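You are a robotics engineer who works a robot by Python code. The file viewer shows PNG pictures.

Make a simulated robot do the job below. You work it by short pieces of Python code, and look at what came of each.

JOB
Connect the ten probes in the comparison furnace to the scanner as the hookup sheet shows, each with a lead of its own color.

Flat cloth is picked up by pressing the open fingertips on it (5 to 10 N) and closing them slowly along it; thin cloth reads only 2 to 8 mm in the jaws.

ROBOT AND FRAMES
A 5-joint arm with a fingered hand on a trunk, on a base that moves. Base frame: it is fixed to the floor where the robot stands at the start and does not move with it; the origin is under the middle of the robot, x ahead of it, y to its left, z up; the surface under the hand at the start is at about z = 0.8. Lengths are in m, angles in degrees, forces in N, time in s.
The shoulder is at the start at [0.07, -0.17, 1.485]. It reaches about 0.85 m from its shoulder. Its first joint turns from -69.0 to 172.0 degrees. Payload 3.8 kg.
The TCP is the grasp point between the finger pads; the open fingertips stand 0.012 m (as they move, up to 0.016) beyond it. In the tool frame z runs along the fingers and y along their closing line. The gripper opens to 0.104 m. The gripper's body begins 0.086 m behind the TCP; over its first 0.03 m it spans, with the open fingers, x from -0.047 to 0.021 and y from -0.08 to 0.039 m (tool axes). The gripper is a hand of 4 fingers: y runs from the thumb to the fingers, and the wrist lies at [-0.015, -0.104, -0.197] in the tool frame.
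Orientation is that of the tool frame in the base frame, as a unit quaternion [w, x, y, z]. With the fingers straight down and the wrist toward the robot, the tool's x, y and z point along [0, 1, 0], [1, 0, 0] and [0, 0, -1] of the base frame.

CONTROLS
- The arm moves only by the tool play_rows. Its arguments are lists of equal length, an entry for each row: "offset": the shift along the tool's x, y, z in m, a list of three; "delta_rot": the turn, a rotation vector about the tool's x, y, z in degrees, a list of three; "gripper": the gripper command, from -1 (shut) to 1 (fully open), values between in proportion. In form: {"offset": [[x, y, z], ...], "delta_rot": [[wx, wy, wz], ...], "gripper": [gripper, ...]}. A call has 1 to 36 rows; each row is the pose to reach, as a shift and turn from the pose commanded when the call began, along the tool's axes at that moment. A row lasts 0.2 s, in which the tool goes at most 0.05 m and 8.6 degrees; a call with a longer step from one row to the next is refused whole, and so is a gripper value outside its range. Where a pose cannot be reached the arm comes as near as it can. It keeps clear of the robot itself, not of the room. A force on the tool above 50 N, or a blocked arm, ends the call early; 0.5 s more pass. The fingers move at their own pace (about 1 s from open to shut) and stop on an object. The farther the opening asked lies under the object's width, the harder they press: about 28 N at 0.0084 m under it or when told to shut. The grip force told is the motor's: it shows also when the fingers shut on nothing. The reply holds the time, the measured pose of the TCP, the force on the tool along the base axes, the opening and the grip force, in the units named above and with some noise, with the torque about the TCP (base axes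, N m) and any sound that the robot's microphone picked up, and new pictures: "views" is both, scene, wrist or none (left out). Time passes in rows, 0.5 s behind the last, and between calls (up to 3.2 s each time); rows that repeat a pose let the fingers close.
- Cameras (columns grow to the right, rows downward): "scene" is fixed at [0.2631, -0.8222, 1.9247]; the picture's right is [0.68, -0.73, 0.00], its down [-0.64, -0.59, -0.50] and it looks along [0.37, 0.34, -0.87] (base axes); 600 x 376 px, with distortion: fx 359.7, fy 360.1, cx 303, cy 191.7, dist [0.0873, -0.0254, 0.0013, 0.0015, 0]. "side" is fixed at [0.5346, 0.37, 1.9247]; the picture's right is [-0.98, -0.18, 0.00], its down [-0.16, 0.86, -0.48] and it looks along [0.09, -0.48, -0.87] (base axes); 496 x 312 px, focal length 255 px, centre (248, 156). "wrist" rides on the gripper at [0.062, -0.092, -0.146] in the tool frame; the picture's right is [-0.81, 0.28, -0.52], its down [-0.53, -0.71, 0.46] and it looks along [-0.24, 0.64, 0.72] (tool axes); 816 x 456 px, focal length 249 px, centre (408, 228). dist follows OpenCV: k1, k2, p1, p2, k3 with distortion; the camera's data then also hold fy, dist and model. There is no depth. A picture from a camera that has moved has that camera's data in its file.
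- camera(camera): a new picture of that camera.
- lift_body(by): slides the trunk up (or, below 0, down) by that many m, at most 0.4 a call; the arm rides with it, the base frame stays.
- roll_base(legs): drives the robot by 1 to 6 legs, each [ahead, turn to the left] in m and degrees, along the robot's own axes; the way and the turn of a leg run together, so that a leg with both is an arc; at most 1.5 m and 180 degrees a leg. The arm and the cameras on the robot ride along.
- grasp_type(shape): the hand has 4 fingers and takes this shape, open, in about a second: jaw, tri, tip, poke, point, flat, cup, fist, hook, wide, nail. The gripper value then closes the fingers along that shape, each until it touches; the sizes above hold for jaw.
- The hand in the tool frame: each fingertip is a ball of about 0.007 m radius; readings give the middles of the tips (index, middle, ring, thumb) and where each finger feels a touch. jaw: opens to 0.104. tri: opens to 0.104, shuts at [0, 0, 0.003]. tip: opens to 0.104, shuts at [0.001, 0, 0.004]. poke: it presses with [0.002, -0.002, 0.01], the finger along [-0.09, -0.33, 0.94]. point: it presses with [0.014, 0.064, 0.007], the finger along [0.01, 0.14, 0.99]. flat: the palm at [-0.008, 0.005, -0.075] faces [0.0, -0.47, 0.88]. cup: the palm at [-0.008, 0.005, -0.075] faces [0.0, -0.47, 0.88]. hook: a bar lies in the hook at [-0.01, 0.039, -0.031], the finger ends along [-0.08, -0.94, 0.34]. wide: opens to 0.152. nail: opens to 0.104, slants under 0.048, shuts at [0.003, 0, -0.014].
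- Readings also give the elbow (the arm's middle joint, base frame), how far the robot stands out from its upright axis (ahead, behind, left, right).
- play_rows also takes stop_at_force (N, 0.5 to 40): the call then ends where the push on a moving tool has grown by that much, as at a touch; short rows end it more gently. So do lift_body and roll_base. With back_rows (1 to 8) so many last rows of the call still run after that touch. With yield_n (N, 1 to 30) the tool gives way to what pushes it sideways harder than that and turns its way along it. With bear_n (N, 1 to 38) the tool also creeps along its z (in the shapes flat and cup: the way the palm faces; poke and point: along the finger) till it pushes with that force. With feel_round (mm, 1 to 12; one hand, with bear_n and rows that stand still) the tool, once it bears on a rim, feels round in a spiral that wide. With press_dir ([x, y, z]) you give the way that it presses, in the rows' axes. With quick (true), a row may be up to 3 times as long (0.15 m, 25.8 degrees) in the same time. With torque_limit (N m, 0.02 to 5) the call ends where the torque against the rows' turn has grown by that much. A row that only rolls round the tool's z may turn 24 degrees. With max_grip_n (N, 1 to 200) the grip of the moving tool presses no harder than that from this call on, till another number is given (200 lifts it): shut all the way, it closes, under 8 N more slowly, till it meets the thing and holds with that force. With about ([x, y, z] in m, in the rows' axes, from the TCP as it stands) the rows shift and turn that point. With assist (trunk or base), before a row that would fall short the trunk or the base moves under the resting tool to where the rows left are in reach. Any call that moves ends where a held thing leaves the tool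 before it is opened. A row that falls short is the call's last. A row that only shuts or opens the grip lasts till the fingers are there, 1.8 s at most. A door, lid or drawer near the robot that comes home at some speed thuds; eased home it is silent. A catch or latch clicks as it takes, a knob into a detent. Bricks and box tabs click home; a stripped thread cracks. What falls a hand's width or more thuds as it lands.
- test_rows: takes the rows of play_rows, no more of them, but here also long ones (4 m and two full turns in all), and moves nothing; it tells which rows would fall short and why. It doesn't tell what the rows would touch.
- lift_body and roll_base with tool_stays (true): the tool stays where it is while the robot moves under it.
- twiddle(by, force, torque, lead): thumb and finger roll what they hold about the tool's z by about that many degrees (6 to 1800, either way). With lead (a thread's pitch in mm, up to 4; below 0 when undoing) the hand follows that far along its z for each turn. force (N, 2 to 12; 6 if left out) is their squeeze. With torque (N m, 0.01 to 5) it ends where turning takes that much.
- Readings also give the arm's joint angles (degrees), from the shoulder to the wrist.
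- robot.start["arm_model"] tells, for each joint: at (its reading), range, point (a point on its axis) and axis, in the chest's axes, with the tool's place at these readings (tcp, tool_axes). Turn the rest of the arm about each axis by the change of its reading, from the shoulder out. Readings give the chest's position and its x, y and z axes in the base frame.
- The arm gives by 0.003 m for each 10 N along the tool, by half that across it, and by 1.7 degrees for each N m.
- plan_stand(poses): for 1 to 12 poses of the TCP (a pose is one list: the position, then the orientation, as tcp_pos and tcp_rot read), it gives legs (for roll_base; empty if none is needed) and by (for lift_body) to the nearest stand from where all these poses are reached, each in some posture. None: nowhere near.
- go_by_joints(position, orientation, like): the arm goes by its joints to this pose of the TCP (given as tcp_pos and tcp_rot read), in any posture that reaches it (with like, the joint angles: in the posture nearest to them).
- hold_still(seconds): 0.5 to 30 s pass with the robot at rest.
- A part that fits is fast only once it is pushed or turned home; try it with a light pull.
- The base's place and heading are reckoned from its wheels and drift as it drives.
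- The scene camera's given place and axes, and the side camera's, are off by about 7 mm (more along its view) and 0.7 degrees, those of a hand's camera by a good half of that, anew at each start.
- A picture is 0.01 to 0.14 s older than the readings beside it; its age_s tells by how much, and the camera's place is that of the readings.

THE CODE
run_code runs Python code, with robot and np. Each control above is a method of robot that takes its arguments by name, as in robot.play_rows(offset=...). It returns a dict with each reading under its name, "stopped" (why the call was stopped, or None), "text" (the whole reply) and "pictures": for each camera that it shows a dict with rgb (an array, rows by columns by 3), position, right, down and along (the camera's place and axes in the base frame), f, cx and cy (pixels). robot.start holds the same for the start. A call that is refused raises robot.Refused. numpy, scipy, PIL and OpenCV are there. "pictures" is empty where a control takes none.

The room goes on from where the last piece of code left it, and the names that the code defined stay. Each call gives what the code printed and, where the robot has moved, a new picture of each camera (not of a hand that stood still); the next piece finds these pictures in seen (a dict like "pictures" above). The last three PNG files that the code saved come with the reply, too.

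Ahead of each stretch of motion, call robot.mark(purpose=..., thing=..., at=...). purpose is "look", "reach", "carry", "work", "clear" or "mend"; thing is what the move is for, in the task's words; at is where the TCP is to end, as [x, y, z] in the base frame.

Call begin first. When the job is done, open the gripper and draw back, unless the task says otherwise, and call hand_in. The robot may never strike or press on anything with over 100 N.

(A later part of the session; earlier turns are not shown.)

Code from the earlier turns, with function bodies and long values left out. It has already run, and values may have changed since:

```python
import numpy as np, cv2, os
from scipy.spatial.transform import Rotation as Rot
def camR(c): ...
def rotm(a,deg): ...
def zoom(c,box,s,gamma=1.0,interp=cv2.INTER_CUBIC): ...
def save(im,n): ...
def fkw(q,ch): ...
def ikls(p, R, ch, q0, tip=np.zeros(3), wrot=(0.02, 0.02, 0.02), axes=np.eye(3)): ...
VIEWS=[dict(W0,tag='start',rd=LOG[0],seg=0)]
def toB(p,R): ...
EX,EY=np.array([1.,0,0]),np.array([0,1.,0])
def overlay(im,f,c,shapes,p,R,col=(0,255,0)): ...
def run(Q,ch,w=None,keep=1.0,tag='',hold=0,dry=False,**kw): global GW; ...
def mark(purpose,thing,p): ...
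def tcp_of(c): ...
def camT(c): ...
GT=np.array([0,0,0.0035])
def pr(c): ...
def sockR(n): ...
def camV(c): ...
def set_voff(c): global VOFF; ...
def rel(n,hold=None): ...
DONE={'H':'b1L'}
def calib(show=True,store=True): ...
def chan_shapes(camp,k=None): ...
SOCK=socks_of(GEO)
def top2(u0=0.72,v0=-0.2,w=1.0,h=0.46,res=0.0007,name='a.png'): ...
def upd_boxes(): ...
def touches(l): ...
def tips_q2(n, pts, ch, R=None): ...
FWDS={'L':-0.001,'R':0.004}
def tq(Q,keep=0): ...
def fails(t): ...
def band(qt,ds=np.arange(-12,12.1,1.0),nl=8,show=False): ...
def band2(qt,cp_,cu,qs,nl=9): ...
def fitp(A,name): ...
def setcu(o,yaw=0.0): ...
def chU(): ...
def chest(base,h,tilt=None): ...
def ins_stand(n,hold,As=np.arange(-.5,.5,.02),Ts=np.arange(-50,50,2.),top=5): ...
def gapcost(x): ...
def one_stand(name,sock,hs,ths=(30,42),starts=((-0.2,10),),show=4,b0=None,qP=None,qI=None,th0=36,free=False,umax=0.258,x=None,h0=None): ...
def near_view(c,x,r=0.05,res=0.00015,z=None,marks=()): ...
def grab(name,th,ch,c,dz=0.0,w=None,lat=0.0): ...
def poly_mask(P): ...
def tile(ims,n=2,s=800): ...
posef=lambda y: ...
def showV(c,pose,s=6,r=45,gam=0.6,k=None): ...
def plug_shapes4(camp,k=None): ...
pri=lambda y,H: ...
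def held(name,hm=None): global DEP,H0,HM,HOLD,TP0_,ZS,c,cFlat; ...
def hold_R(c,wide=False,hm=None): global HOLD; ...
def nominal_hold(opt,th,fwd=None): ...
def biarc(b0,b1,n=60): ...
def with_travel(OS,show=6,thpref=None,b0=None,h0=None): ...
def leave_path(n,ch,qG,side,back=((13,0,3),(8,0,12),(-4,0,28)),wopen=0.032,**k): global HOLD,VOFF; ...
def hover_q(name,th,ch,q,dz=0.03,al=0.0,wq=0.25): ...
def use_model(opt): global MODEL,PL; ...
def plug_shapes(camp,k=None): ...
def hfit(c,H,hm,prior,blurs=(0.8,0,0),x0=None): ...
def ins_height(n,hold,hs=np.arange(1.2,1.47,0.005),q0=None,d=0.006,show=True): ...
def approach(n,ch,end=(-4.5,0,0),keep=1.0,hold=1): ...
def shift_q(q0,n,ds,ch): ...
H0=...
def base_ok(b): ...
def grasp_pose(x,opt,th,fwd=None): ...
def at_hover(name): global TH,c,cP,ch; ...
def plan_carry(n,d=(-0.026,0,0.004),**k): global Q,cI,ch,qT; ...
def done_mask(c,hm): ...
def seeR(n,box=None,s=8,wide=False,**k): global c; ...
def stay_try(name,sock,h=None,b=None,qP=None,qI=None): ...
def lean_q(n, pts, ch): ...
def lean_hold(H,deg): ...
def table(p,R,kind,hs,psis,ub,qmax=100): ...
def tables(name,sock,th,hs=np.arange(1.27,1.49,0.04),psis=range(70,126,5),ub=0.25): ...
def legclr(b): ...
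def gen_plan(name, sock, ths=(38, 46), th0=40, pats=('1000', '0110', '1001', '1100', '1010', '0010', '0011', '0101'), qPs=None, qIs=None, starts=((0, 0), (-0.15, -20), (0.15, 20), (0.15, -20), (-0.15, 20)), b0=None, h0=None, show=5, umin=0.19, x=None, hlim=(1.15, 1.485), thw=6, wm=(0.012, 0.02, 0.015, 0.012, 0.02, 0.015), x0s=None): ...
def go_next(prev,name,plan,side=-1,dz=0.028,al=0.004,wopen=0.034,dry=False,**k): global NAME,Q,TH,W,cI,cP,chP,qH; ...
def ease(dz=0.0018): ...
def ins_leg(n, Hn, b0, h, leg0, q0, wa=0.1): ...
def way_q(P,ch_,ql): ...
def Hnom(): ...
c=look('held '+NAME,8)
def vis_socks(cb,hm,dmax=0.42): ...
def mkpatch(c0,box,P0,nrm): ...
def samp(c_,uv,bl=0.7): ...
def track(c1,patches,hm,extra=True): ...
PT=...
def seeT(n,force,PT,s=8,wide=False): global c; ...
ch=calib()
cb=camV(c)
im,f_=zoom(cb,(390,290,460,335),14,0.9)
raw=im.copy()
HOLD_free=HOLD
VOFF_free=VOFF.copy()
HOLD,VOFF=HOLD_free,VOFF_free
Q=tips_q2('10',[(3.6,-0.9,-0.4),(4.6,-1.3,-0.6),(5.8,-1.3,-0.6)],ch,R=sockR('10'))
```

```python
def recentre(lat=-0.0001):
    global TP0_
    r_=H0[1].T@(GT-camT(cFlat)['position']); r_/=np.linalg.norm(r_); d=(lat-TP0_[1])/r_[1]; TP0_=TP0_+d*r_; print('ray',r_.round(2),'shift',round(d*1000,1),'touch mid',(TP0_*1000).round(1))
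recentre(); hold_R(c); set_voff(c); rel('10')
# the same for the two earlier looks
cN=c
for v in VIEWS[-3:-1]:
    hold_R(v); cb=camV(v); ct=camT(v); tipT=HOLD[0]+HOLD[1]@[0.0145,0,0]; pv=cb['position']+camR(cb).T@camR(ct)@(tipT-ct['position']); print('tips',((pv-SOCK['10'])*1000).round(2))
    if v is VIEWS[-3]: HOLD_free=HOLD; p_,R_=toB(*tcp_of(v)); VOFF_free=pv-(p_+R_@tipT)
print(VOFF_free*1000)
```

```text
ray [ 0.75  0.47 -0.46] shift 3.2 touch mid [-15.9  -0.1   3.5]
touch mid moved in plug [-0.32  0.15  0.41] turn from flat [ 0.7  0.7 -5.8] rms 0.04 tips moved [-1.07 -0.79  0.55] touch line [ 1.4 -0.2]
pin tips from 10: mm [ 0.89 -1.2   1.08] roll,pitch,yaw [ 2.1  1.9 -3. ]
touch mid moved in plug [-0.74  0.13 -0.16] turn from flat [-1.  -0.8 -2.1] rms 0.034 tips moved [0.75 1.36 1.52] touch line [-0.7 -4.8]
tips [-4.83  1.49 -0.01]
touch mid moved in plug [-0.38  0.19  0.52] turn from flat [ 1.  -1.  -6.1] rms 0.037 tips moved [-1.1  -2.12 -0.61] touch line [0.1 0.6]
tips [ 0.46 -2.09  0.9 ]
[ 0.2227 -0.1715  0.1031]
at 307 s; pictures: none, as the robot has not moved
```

```python
mark('mend','blue lead plug at scanner channel 10',SOCK['10']-[0.033,0,0])
hold_R(cN); set_voff(cN); Hload=HOLD
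# the same hand poses as the first feed used, so that the change of aim is known
HOLD=HOLD_free; VOFF=VOFF_free
p_cmd=fkw(Q[-1],ch)[2]; print('last aim',p_cmd.round(4))
def moved_q(q0,ds,ch,n):
    p,R=fkw(q0,ch)[2:]; out=[]; q=q0
    for d in ds:
        q,e,rv=ikls(p+sockR(n)@np.array(d)/1000,R,ch,q,tip=HOLD[0]+HOLD[1]@[0.0145,0,0],wrot=(0.012,0.025,0.025)); out.append(q)
    return out
Qold=Q; Q=moved_q(Qold[-1],[(-3,0.6,0),(-6,1.8,0),(-8.5,2.3,0),(-8,2.3,0)],ch,'10'); r=run(Q,ch,tag='back off 10')
HOLD=Hload; seeT('10',['1','2','M','E'],PT); ch=calib()
```

```text
touch mid moved in plug [-0.32  0.15  0.41] turn from flat [ 0.7  0.7 -5.8] rms 0.04 tips moved [ 0.15  0.84 -0.97] touch line [ 1.4 -0.2]
last aim [ 0.8915 -0.3351  0.8494]
[back off 10] 4 rows; miss mm [-0.3 -1.1  2.7] deg [ 0.3  -0.03  0.19]
tcpB [ 0.8832 -0.334   0.8522] q [-26.4  53.7  75.1 -13.7  22.3] F [ 0.7295  0.5176 -0.5   ] w 0.0203 ff 28.0 base [ 0.244 -0.611 84.692] tilt [0.01 0.01] stop None
['touch: [[0.0003, 0.014, 0.0031], -, -, [0.0, -0.0115, 0.0016]]']
located: shift [-0.  -0.2 -0. ] view [ 0.1 -0.1 -0.8 -1.2  0.8 -0.2] px {'1': 0.05, 'M': 0.17, 'E': 0.01}
foot shift [-0.39  0.63] rms 0.024 sd [0.04 0.08]
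p1R shift [-1.46  2.42] rms 0.036 sd [0.03 0.02]
sheet shift [-0.74  0.9 ] rms 0.026 sd [0.05 0.05]
view [-0.1  0.8 -0.1 -2.5  1.8 -1.6] {'foot': 0.01, 'p1R': 0.09, 'sheet': 0.23, '1': 0.21, 'M': 0.13, 'E': 0.05}
touch mid moved in plug [-1.06  0.37  0.52] turn from flat [-0.3 -0.7 -1.2] rms 0.033 tips moved [1.08 2.27 1.36] touch line [ 1.7 -3.1]
pin tips from 10: mm [-2.06  1.93  1.55] roll,pitch,yaw [1.1 0.6 1.4]
calib dp [-1.6 -0.6  0.6] dr [-0.3 -0.1 -0.2] err 1.9 bias [ 0.1 -0.2 -0.5  1.  -0.2]
at 308 s; pictures: scene, wrist, side, a.png
```

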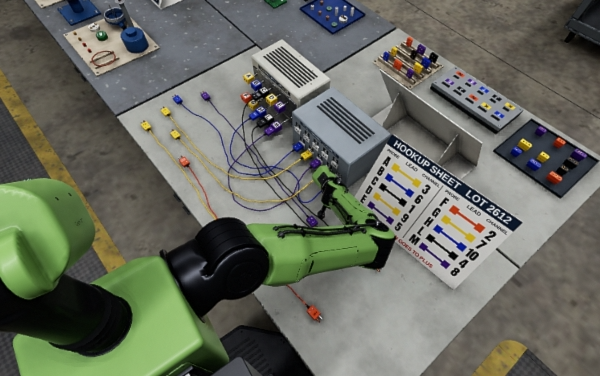

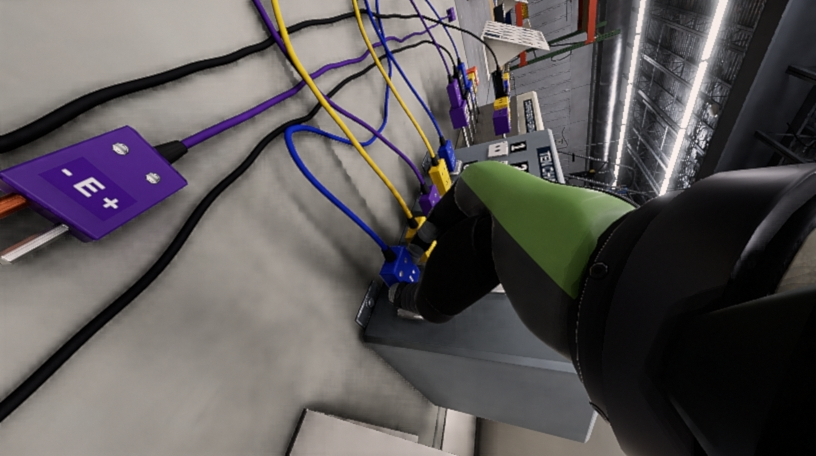

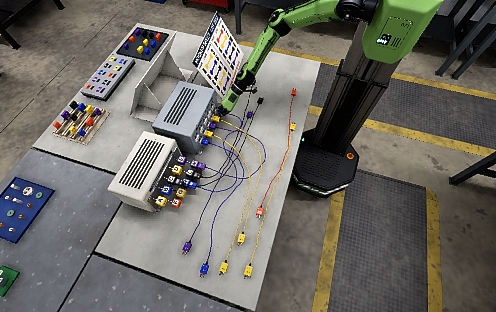

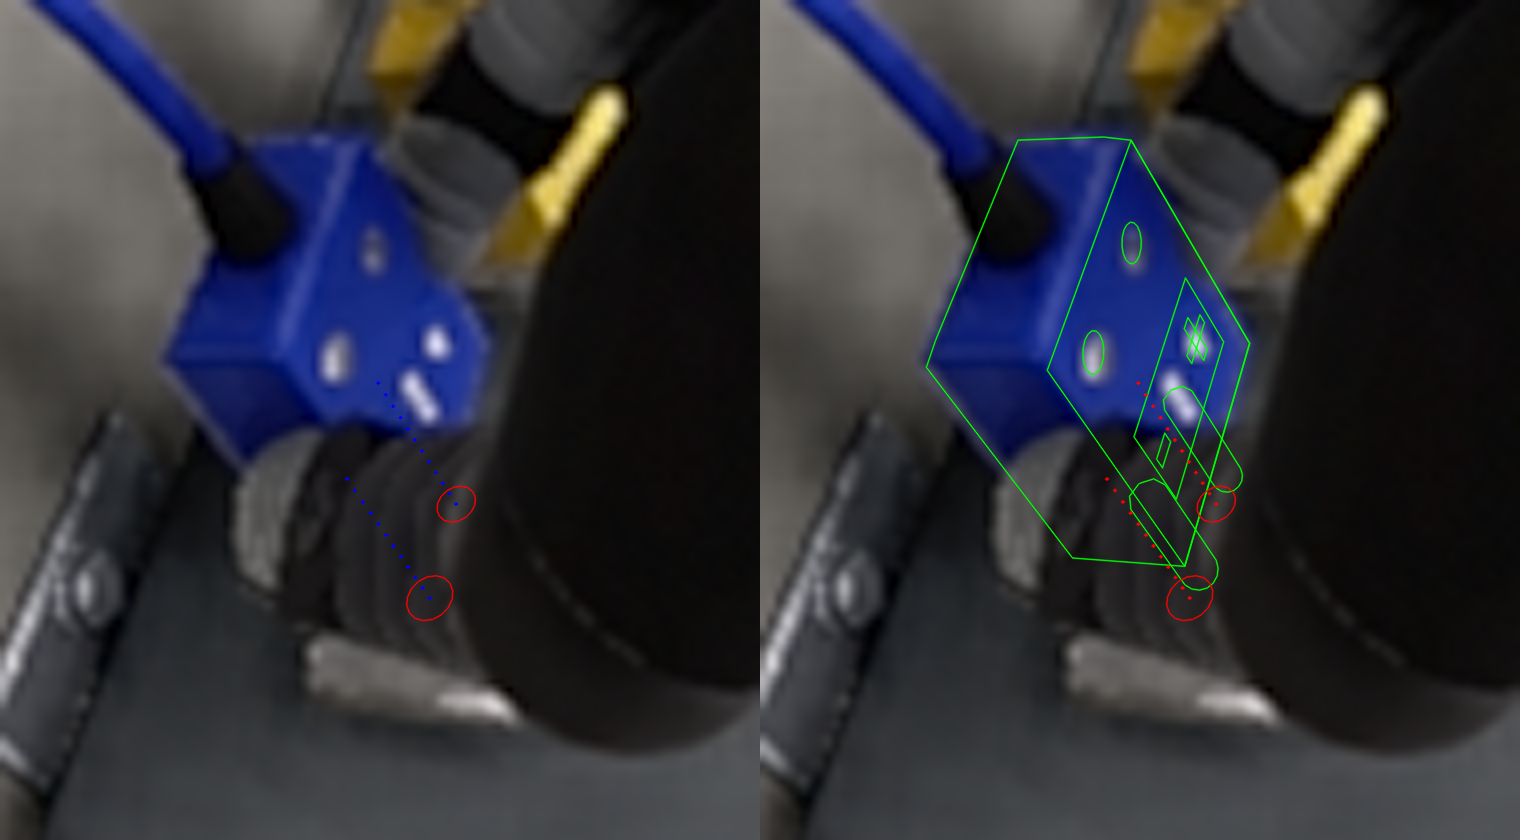

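```python
mark('mend','blue lead plug at scanner channel 10',SOCK['10']-[0.032,0,0])
Q=tips_q2('10',[(-2.1,1.0,0.6),(-1.9,0.3,0.0),(-1.6,0.2,0.0)],ch); r=run(Q,ch,tag='aim 10',hold=1)
seeT('10',['1','2','M','E'],PT); ch=calib()
```

```text
[aim 10] 4 rows; miss mm [-0.2  0.9 -1.2] deg [-0.13 -0.03  0.02]
tcpB [ 0.8834 -0.335   0.8494] q [-26.3  53.5  74.8 -13.4  22. ] F [ 0.2812  0.1446 -0.2   ] w 0.0202 ff 28.6 base [ 0.244 -0.611 84.673] tilt [ 0.03 -0.  ] stop None
['touch: [[0.0006, 0.0143, 0.0034], -, -, [0.0004, -0.0118, 0.002]]']
located: shift [0.  0.1 0. ] view [ 0.1 -0.1  0.1  0.  -0.1  0. ] px {'1': 0.06, 'M': 0.7, 'E': 0.04}
foot shift [0.32 0.76] rms 0.03 sd [0.05 0.08]
p1R shift [0.97 2.8 ] rms 0.038 sd [0.03 0.02]
sheet shift [0.67 1.04] rms 0.029 sd [0.05 0.05]
view [-0.6  0.5  0.1  0.6  0.8 -1.7] {'foot': 0.14, 'p1R': 0.12, 'sheet': 0.2, '1': 0.23, 'E': 0.06}
touch mid moved in plug [-1.55  0.35 -0.07] turn from flat [-0.5 -1.3 -0.9] rms 0.03 tips moved [0.44 0.17 0.48] touch line [ 2.1 -2.6]
pin tips from 10: mm [-1.5   1.24 -0.04] roll,pitch,yaw [ 0.7 -0.1  1.7]
calib dp [-0.8 -0.7  1.4] dr [-0.2 -0.1 -0.2] err 1.2 bias [ 0.3 -0.4 -0.6  0.8 -0.6]
at 309 s; pictures: scene, wrist, side, a.png
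```

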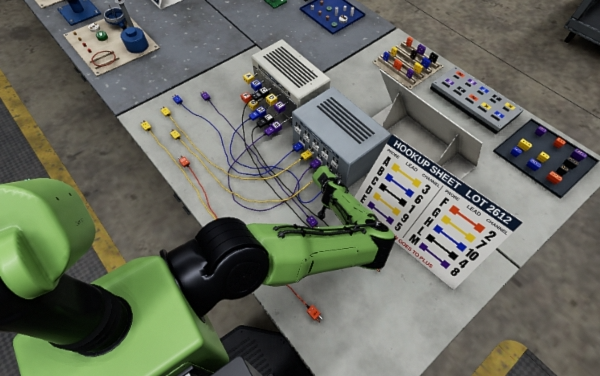

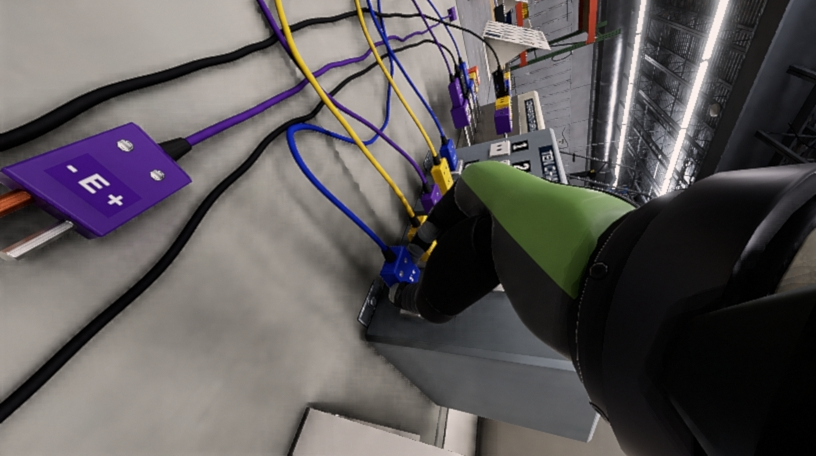

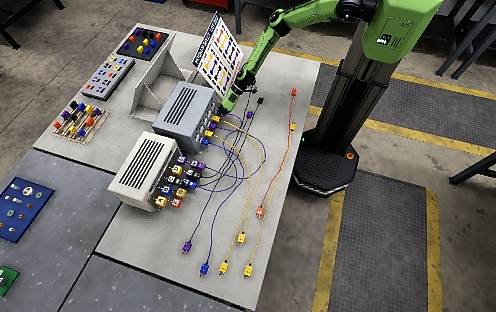

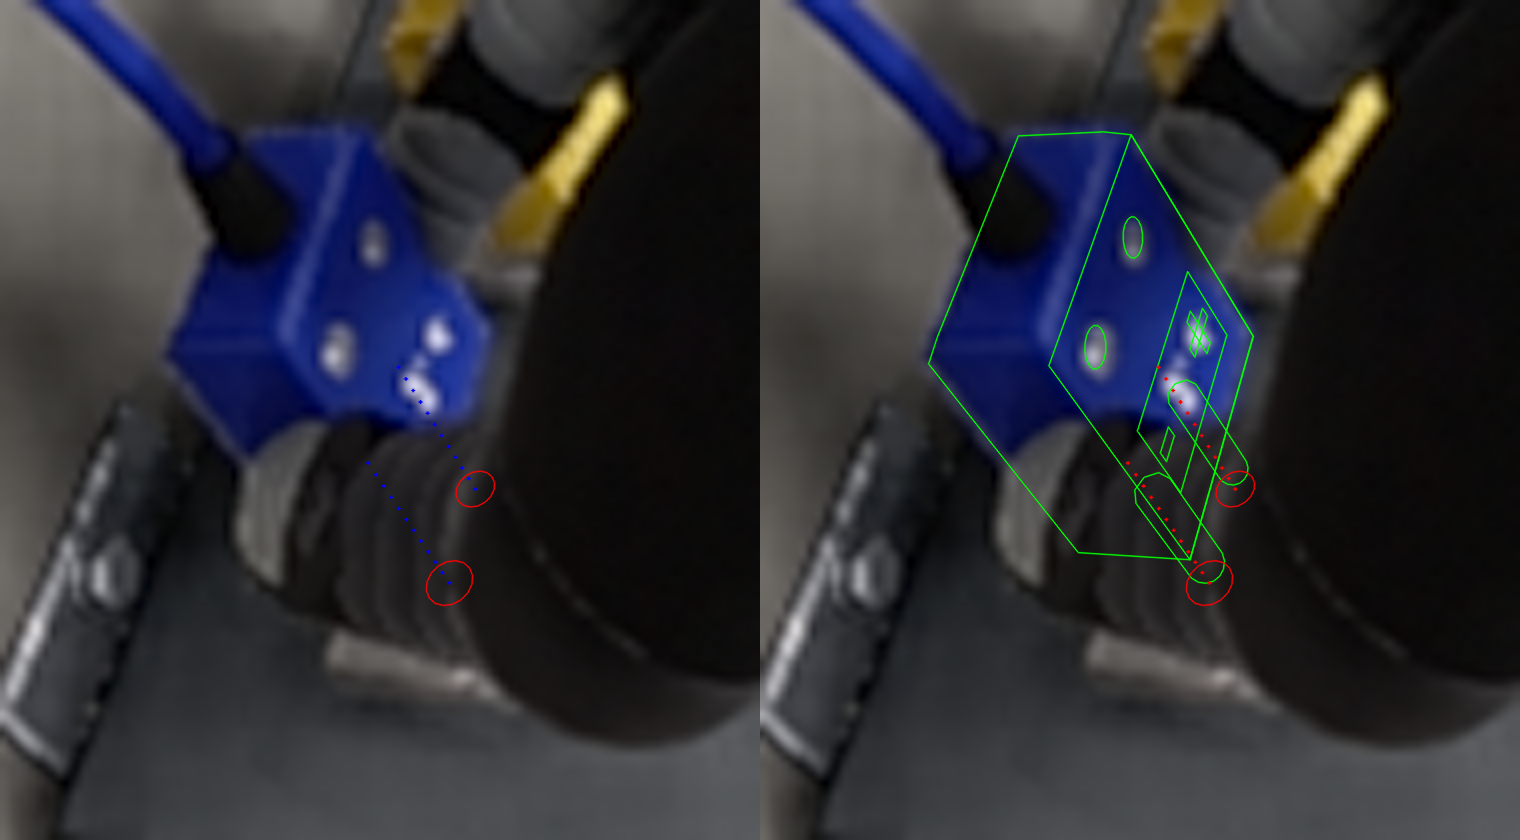

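```python
HOLD_free=HOLD; VOFF_free=VOFF.copy()
mark('work','blue lead plug into scanner channel 10',SOCK['10'])
Q=tips_q2('10',[(-1.4,0.3,-0.2),(-1.1,0.1,-0.3),(-0.2,0.1,-0.3),(1.0,0.1,-0.3),(2.3,0.1,-0.3),(3.5,0.1,-0.3)],ch); r=run(Q,ch,tag='feed 10c')
seeT('10',['1','2','M','E'],PT)
```

```text
[feed 10c] 6 rows; miss mm [-0.9  0.1  0.3] deg [-0.05 -0.11 -0.02]
tcpB [ 0.8876 -0.3359  0.8495] q [-26.   53.5  73.6 -12.3  22. ] F [-2.7824 -0.3292 -0.2   ] w 0.0202 ff 27.9 base [ 0.244 -0.612 84.694] tilt [-0.   -0.01] stop None
['touch: [[-0.0001, 0.0135, 0.0021], -, -, [-0.0002, -0.0115, 0.0019]]']
located: shift [0. 0. 0.] view [ 0.1 -0.1 -0.4 -0.9  0.6 -0.1] px {'1': 0.05, 'M': 0.43, 'E': 0.06}
foot shift [0.65 0.44] rms 0.034 sd [0.06 0.1 ]
p1R shift [3.55 3.21] rms 0.048 sd [0.04 0.03]
sheet shift [ 1.28 -0.08] rms 0.029 sd [0.06 0.05]
view [-0.9 -0.  -0.1 -0.7  2.2 -2.2] {'foot': 0.21, 'p1R': 0.08, 'sheet': 0.1, '1': 0.22, 'M': 0.38, 'E': 0.06}
touch mid moved in plug [-0.89  0.39  0.74] turn from flat [-0.6 -3.1 -1. ] rms 0.029 tips moved [-0.41 -0.34  1.12] touch line [ 0.6 -0.1]
pin tips from 10: mm [ 1.99 -0.93  0.65] roll,pitch,yaw [ 0.8 -2.   1.6]
at 310 s; pictures: scene, wrist, side, a.png
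```

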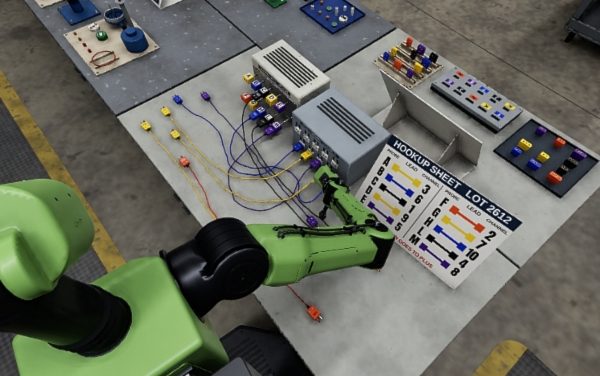

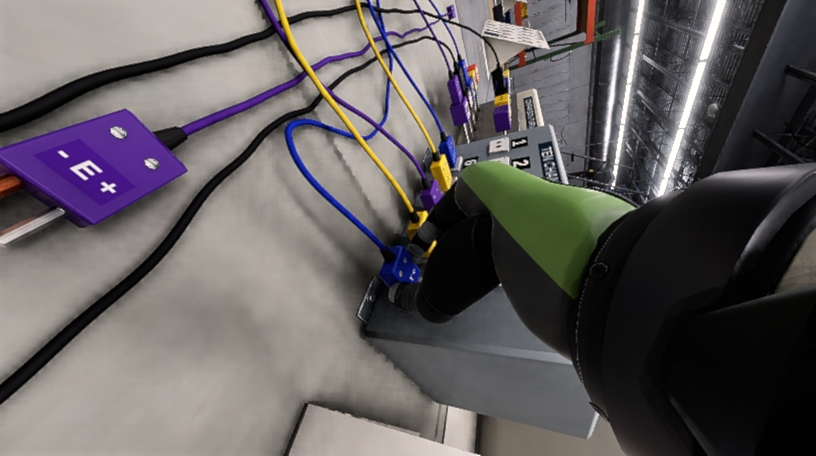

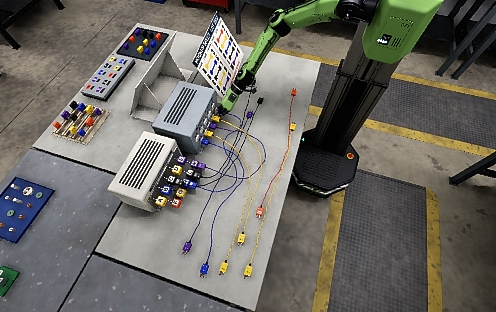

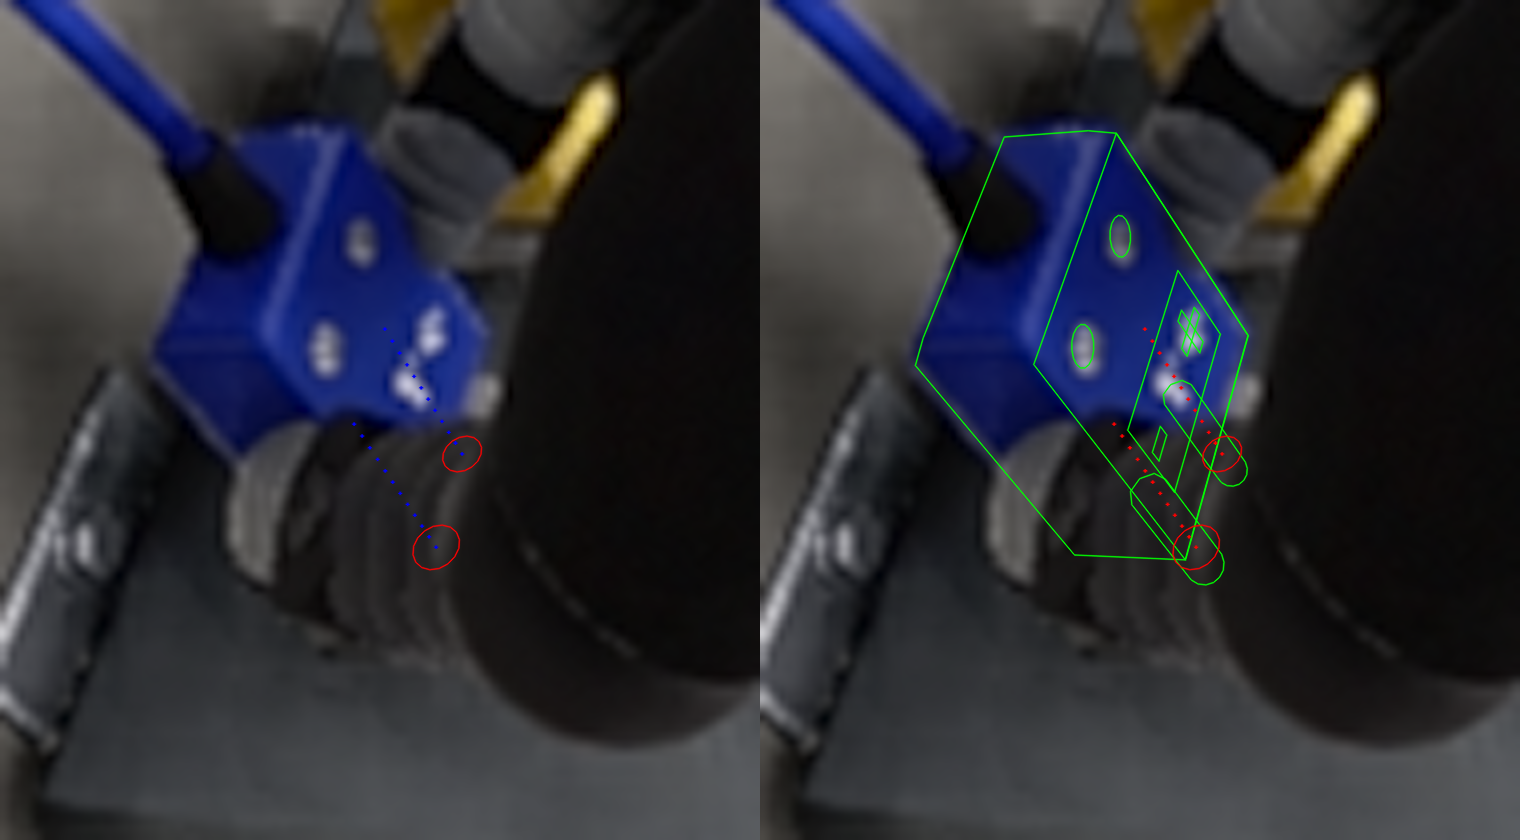

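```python
HOLD,VOFF=HOLD_free,VOFF_free
Q=tips_q2('10',[(4.3,0.5,0.1),(5.3,0.6,0.2),(6.3,0.6,0.2)],ch,R=sockR('10')); r=run(Q,ch,tag='feed 10d')
seeT('10',['1','2','M','E'],PT)
```

```text
[feed 10d] 3 rows; miss mm [-0.7  0.3  0.1] deg [-0.25 -0.1  -0.22]
tcpB [ 0.8905 -0.3343  0.8497] q [-25.1  53.1  73.9 -14.7  22.3] F [-4.4303 -2.103   0.2   ] w 0.0203 ff 28.0 base [ 0.244 -0.612 84.706] tilt [-0.03 -0.02] stop None
['touch: [[0.0013, 0.0132, 0.0029], -, -, [-0.0002, -0.0116, 0.002]]']
located: shift [-0.1  0.1  0. ] view [-0.3  0.2  0.1  0.3 -0.   1. ] px {'1': 0.02, '2': 0.02, 'M': 0.19, 'E': 0.01}
foot shift [ 1.32 -0.05] rms 0.029 sd [0.05 0.08]
p1R shift [8.26 3.88] rms 0.052 sd [0.05 0.03]
sheet shift [ 2.02 -0.2 ] rms 0.025 sd [0.05 0.04]
view [-2.1 -0.   0.3  0.9  1.2 -1.8] {'foot': 0.09, 'p1R': 0.27, 'sheet': 0.99, '1': 0.22, '2': 0.27, 'M': 0.25, 'E': 0.08}
touch mid moved in plug [-0.84  0.25  0.26] turn from flat [-0.3 -1.9 -2.4] rms 0.033 tips moved [-0.87 -1.14  0.15] touch line [-2.5 -3.5]
pin tips from 10: mm [ 3.21 -1.05  0.61] roll,pitch,yaw [ 0.9 -0.9 -1.7]
at 311 s; pictures: scene, wrist, side, a.png
```

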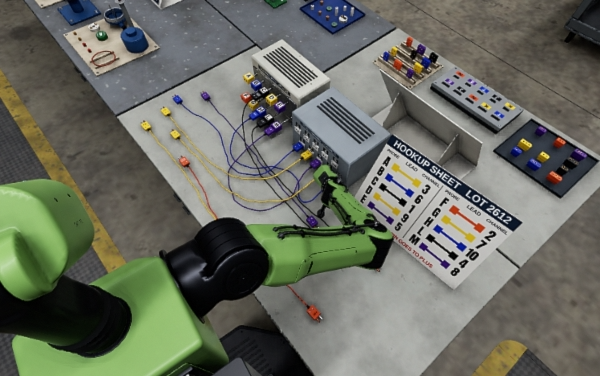

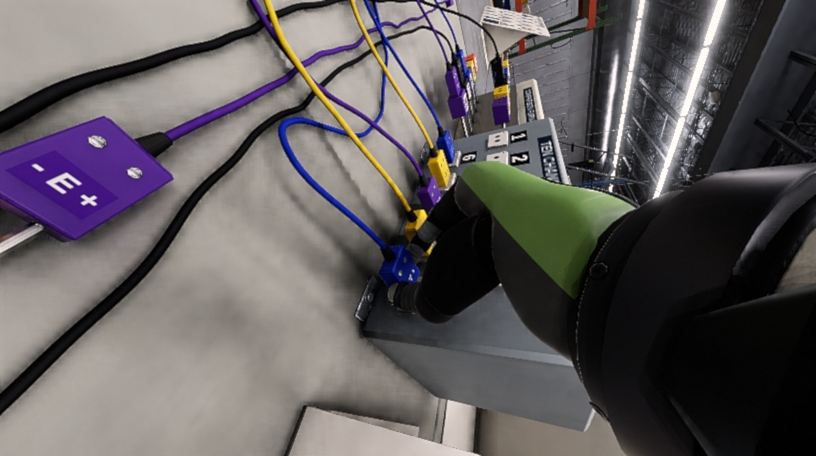

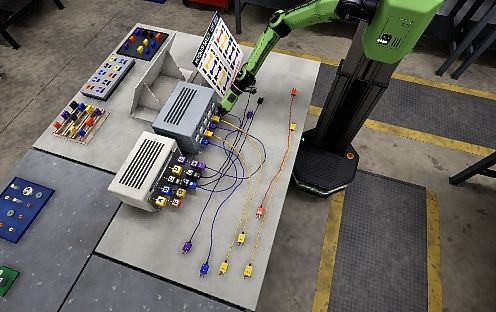

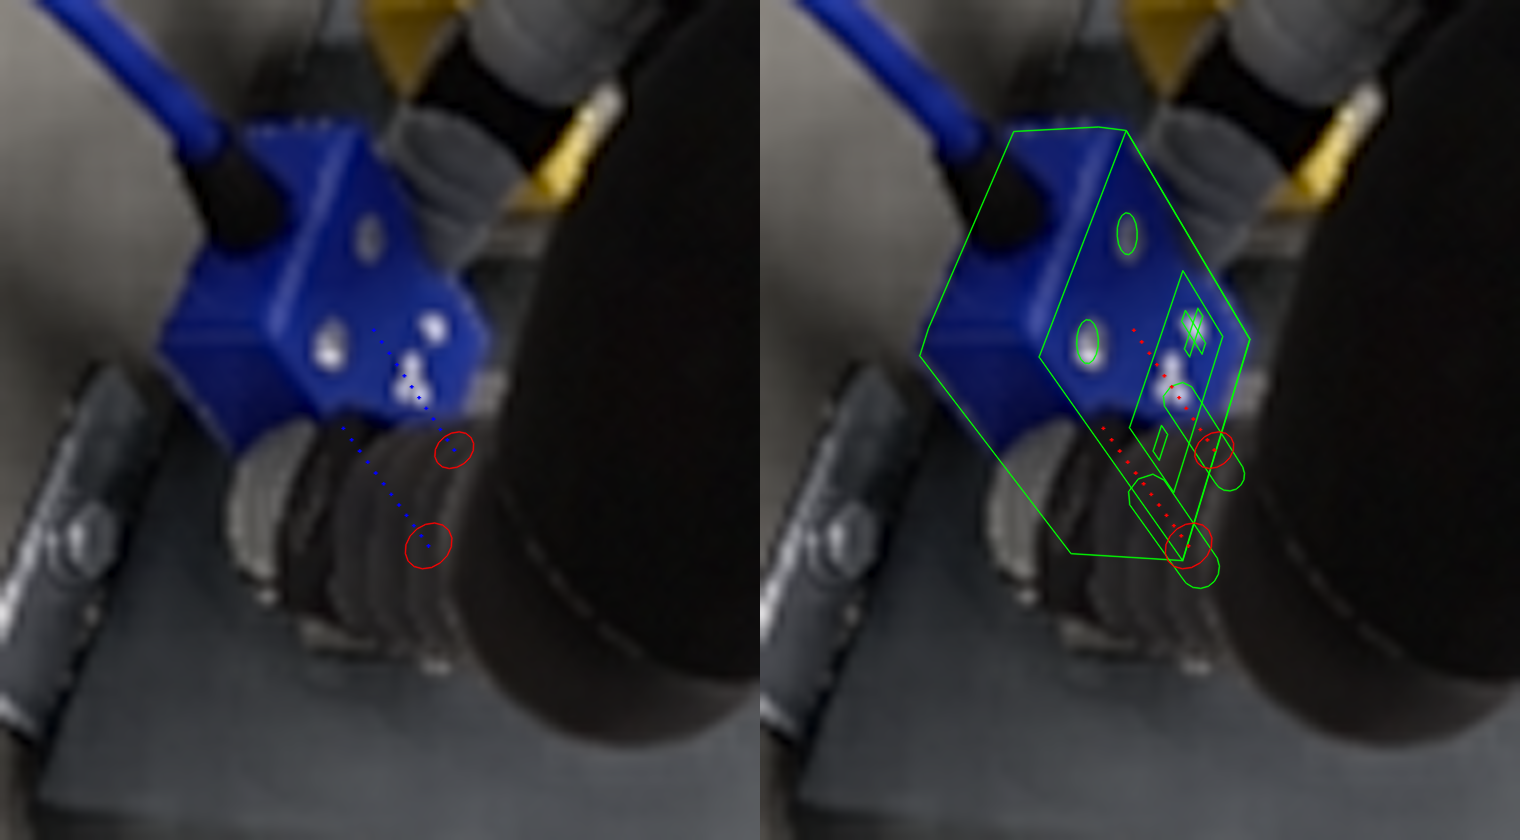

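```python
HOLD,VOFF=HOLD_free,VOFF_free
Q=tips_q2('10',[(7.3,-0.3,0.3),(8.5,-0.9,0.4),(9.8,-1.1,0.4),(11,-1.2,0.4)],ch,R=sockR('10')); r=run(Q,ch,tag='feed 10e')
seeT('10',['1','2','M','E'],PT)
```

```text
[feed 10e] 4 rows; miss mm [-2.3  1.3  1.1] deg [-0.06 -0.01  0.02]
tcpB [ 0.8936 -0.3351  0.8508] q [-25.1  53.5  73.  -13.5  22.7] F [-5.9461  0.4944  0.7   ] w 0.0204 ff 27.4 base [ 0.244 -0.612 84.717] tilt [-0.03 -0.  ] stop None
['touch: [[0.0005, 0.0123, 0.0028], -, -, [-0.0003, -0.0117, 0.0016]]']
located: shift [ 0.1  0.1 -0. ] view [ 0.2 -0.   0.  -0.6  0.1 -0.6] px {'1': 0.06, '2': 0.05, 'M': 0.29, 'E': 0.11}
foot shift [0.39 0.46] rms 0.025 sd [0.05 0.08]
p1R shift [3.88 3.52] rms 0.049 sd [0.05 0.03]
sheet shift [0.51 0.27] rms 0.025 sd [0.05 0.04]
view [-0.8  0.2  0.6 -1.1  1.7 -2.6] {'foot': 0.23, 'p1R': 0.25, 'sheet': 0.71, '1': 0.21, '2': 0.32, 'M': 0.2, 'E': 0.12}
touch mid moved in plug [0.15 0.03 0.29] turn from flat [-0.5 -0.3 -1.7] rms 0.03 tips moved [-1.74 -1.06 -0.27] touch line [-0.  -2.9]
pin tips from 10: mm [ 6.86 -1.53  1.38] roll,pitch,yaw [ 1.   0.7 -0.8]
at 312 s; pictures: scene, wrist, side, a.png
```

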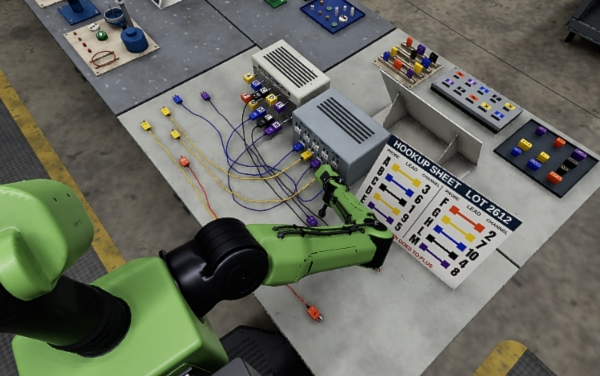

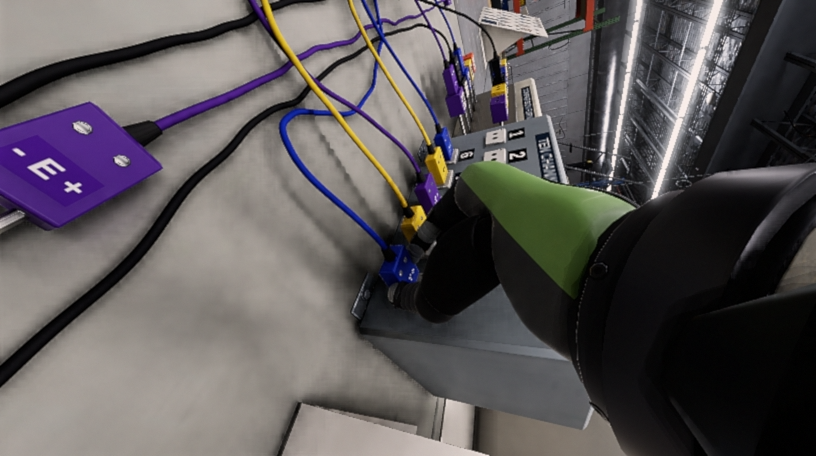

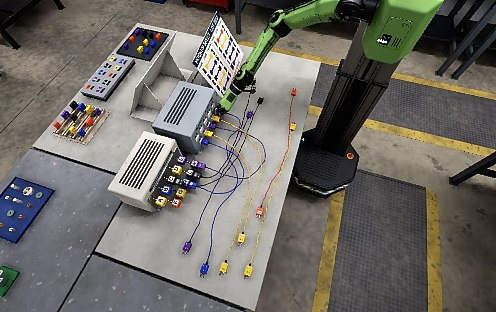

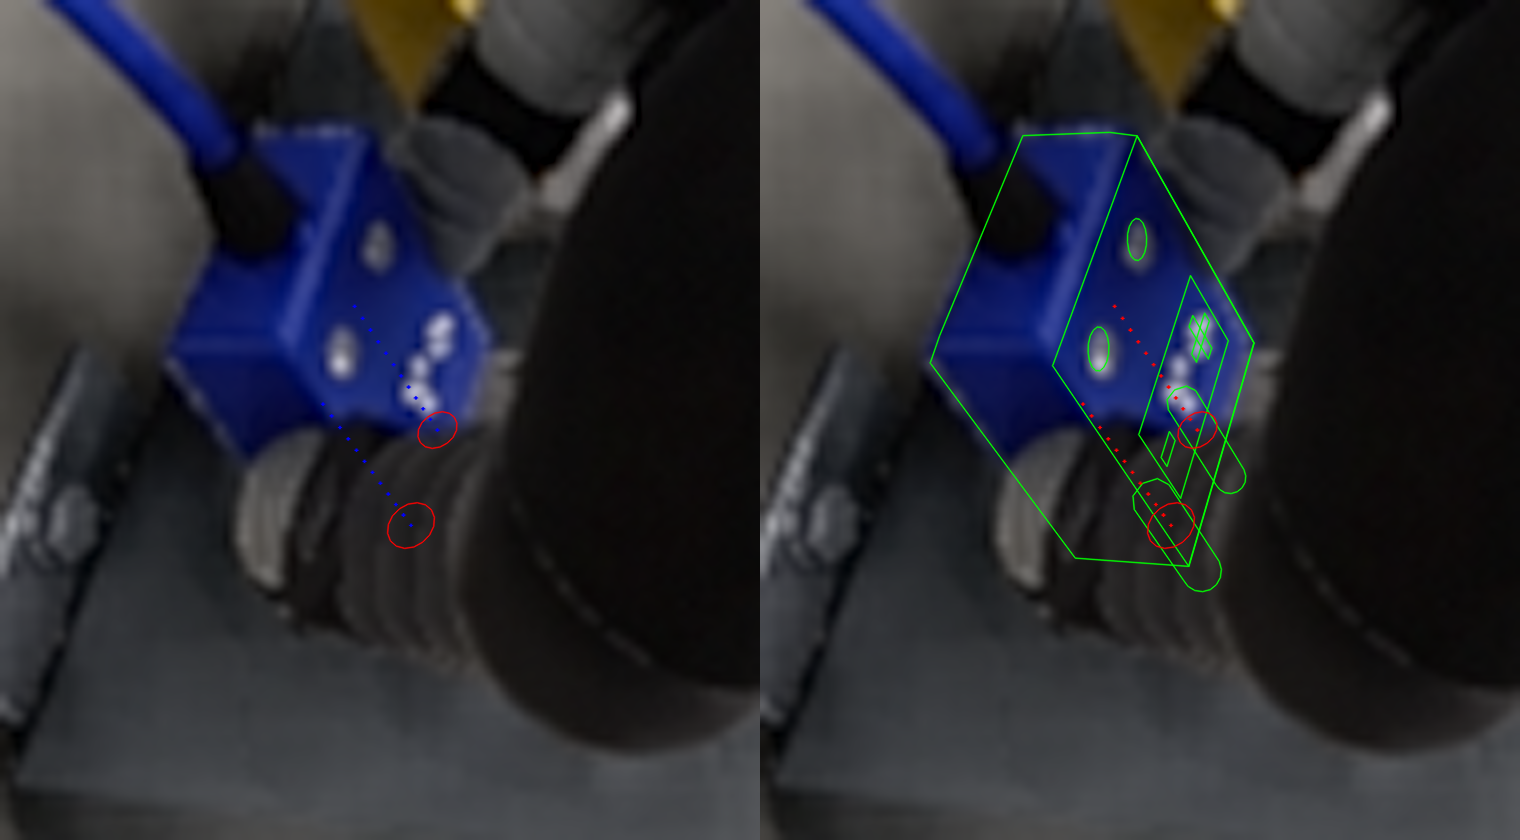

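```python
HOLD,VOFF=HOLD_free,VOFF_free
Q=tips_q2('10',[(13,-1.4,0.4),(15.5,-1.7,0.4),(18,-2.0,0.3),(20.5,-2.3,0.3),(22.5,-2.5,0.3)],ch,R=sockR('10')); r=run(Q,ch,tag='home 10')
seeT('10',['1','2','M','E'],PT)
```

```text
[home 10] 5 rows; miss mm [-6.2  1.9  0.5] deg [0.02 0.2  0.2 ]
tcpB [ 0.9013 -0.3358  0.85  ] q [-24.3  53.4  70.5 -10.7  22.8] F [-13.7527  -0.7157   0.7   ] w 0.0207 ff 27.9 base [ 0.244 -0.612 84.714] tilt [-0.1  -0.01] stop None
['touch: [[0.0007, 0.0132, 0.0026], -, -, [0.0017, -0.0118, 0.0018]]', 'heard: snap']
located: shift [ 0.  0. -0.] view [-0.1  0.2  0.6  1.2 -0.5 -0.1] px {'1': 0.04, '2': 0.02, 'M': 0.29, 'E': 0.08}
foot shift [0.56 0.41] rms 0.034 sd [0.06 0.11]
p1R shift [4.86 5.62] rms 0.052 sd [0.06 0.04]
sheet shift [0.92 0.15] rms 0.026 sd [0.06 0.05]
view [-1.2  0.6  1.6  0.5  2.9 -3.1] {'foot': 0.12, 'p1R': 0.2, 'sheet': 0.65, '1': 0.16, '2': 0.29, 'M': 0.16, 'E': 0.09}
touch mid moved in plug [-0.32  0.15  0.35] turn from flat [-0.9 -1.7 -1.9] rms 0.034 tips moved [-2.08 -0.92 -0.21] touch line [2.5 0.5]
pin tips from 10: mm [13.48 -1.68  1.47] roll,pitch,yaw [ 1.6 -0.6 -0.9]
at 313 s; pictures: scene, wrist, side, a.png
```

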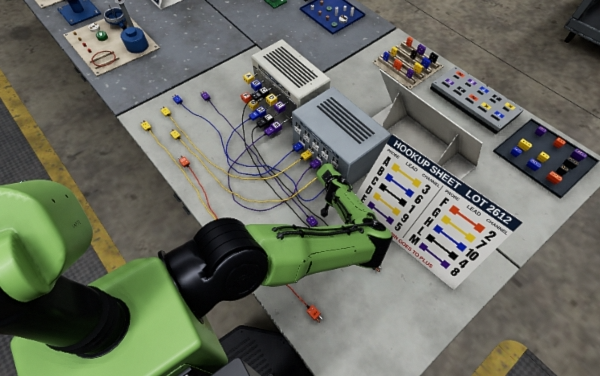

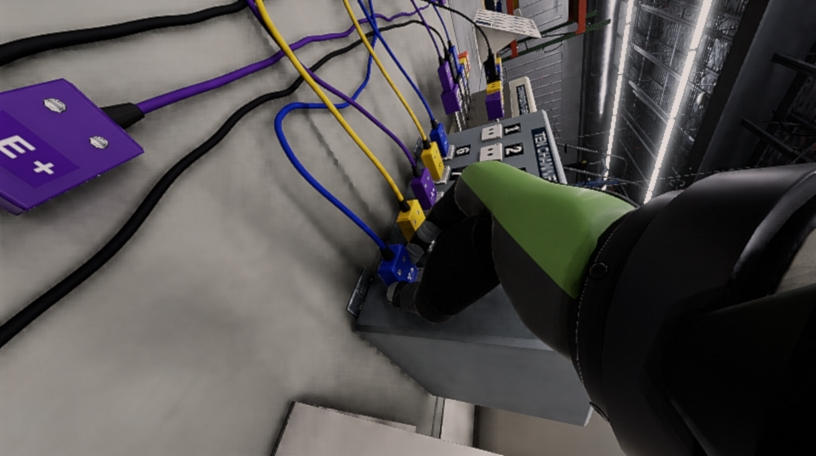

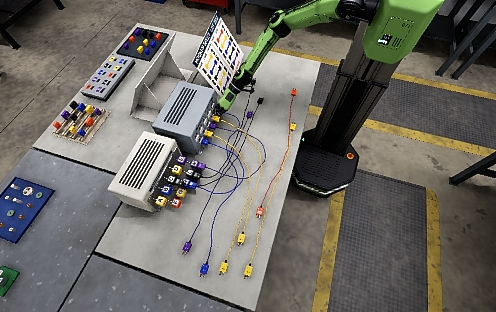

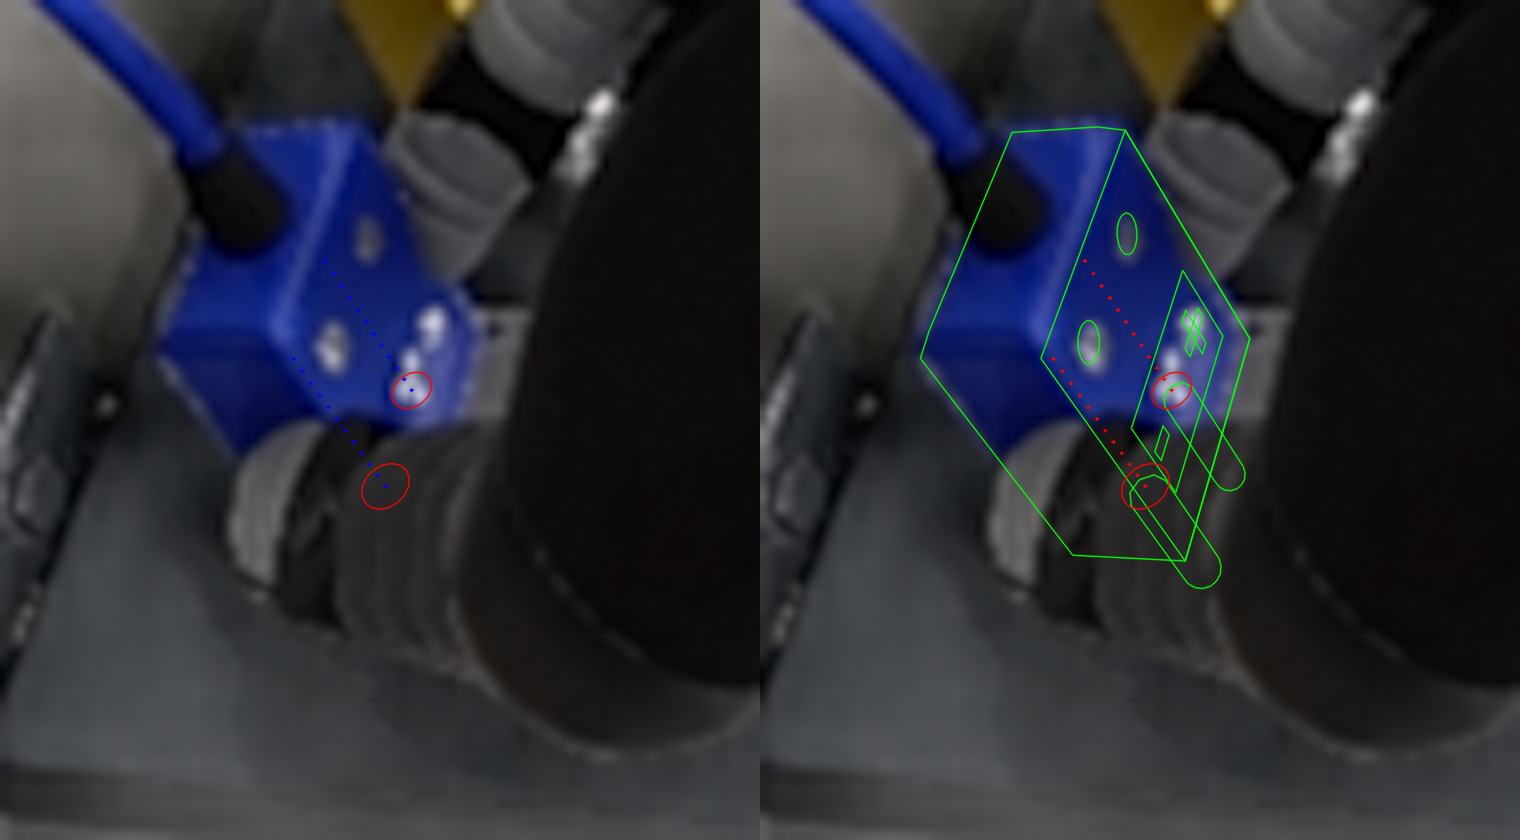

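```python
DONE['10']='b1R'; upd_boxes(); TILT=rotm(EX,0.02); FWDS['R']=0.004
r_=GT-camT(c)['position']; r_/=np.linalg.norm(r_); HOLD_free=(HOLD_free[0]+0.0022*r_,HOLD_free[1])
import inspect
SRC_hold=None
def hold_R(c,wide=False,hm=None):
    global HOLD
    hm=HM if hm is None else hm; ct=camT(c); cp=ct['position']; T=touches(c['rd']); M=T.mean(0) if T is not None else GT; sd=np.array([0.001,0.0005,0.0008]); ref=TP0_*[1,0.75,1]
    xof=lambda H:np.r_[(H[0]-GT)-(H[1]@H0[1].T)@(H0[0]-GT),Rot.from_matrix(H[1]@H0[1].T).as_rotvec()]
    def along(H):
        r_=H[1].T@(M-cp); r_/=np.linalg.norm(r_); e=(M-H[0])@H[1]-ref; return (e*r_/sd**2).sum()/((r_/sd)**2).sum(),e
    pri=lambda y,H:np.r_[along(H)[0]/0.00005,along(H)[1]/0.002,(H0[1].T@y[3:])/[0.012,0.08,0.1]]
    H,x,s,rms=hfit(c,H0,hm,pri,x0=xof(HOLD),blurs=(1.5,0.8,0))
    if wide or rms>0.06:
        for d in([0,6,0],[0,-6,0],[0,0,7],[0,0,-7]):
            x0=xof(HOLD); x0[3:]+=H0[1]@np.radians(d); f_=hfit(c,H0,hm,pri,x0=x0,blurs=(1.2,0.6,0))
            if f_[3]<rms: H,x,s,rms=f_
    old=HOLD; HOLD=H; tip=lambda H:H[0]+H[1]@[.0145,0,0]
    print('touch mid moved in plug',(along(H)[1]*1000).round(2),'turn from flat',np.degrees(H0[1].T@x[3:]).round(1),'rms',round(float(rms),3),'tips moved',(old[1].T@(tip(HOLD)-tip(old))*1000).round(2),'touch line',None if T is None else np.degrees(((T[0]-T[1])@H[1])[[0,2]]/0.0255).round(1))
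top2(v0=-0.2,w=1.3,res=0.0008)
tables('k2R','1',35,psis=range(60,116,5),hs=np.arange(1.33,1.50,0.03))
```

```text
psi       60           65           70           75           80           85           90           95          100          105          110          115     
1.33       -            -            -            -      -0.504( 0.6) -0.598( 2.1) -0.686( 4.3) -0.768( 4.3) -0.841( 2.4) -0.902( 0.6) -0.948( 0.7)       -     
1.36       -            -            -            -            -      -0.525( 0.5) -0.641( 0.7) -0.734( 1.1) -0.815( 0.6) -0.880( 0.5) -0.928( 0.8)       -     
1.39       -            -            -            -            -            -      -0.439( 0.4) -0.690( 0.4) -0.782( 0.4) -0.853( 0.5) -0.904( 0.9) -0.933( 3.1)
1.42       -            -            -            -            -            -            -      -0.463( 0.3) -0.739( 0.4) -0.821( 0.6) -0.875( 1.0) -0.903( 6.6)
1.45       -            -            -            -            -            -            -            -      -0.473( 0.3) -0.427( 0.2) -0.402( 0.7) -0.384( 1.4)
1.48       -            -            -            -            -            -            -            -            -      -0.476( 0.3) -0.432( 0.2) -0.406( 0.2)

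1.33 -0.210( 9.8) -0.258( 6.6) -0.305( 5.1) -0.351( 4.3) -0.395( 4.0) -0.439( 4.1) -0.481( 4.5) -0.521( 5.3) -0.559( 6.2) -0.593( 6.6) -0.624( 6.3) -0.649( 5.7)
1.36 -0.181( 8.3) -0.232( 5.1) -0.281( 3.5) -0.328( 2.6) -0.373( 2.1) -0.417( 1.8) -0.458( 1.7) -0.498( 1.7) -0.535( 1.8) -0.569( 1.9) -0.600( 2.1) -0.627( 2.4)
1.39 -0.149( 8.7) -0.205( 5.0) -0.258( 3.3) -0.307( 2.3) -0.354( 1.8) -0.398( 1.4) -0.441( 1.3) -0.480( 1.2) -0.517( 1.1) -0.551( 1.2) -0.582( 1.3) -0.608( 1.6)
1.42  0.169( 9.3) -0.175( 5.4) -0.232( 3.4) -0.285( 2.4) -0.335( 1.8) -0.382( 1.4) -0.425( 1.2) -0.466( 1.1) -0.503( 1.1) -0.537( 1.1) -0.566( 1.3) -0.592( 1.6)
1.45 -0.055(10.8) -0.136( 6.2) -0.203( 3.8) -0.262( 2.6) -0.316( 2.0) -0.366( 1.6) -0.411( 1.4) -0.453( 1.3) -0.491( 1.2) -0.524( 1.3) -0.553( 1.6) -0.576( 2.4)
1.48       -      -0.079( 7.8) -0.165( 4.6) -0.234( 3.1) -0.294( 2.3) -0.348( 1.9) -0.397( 1.7) -0.440( 1.6) -0.478( 1.6) -0.511( 1.9) -0.537( 2.8) -0.555( 7.4)
at 313 s; pictures: a.png
```

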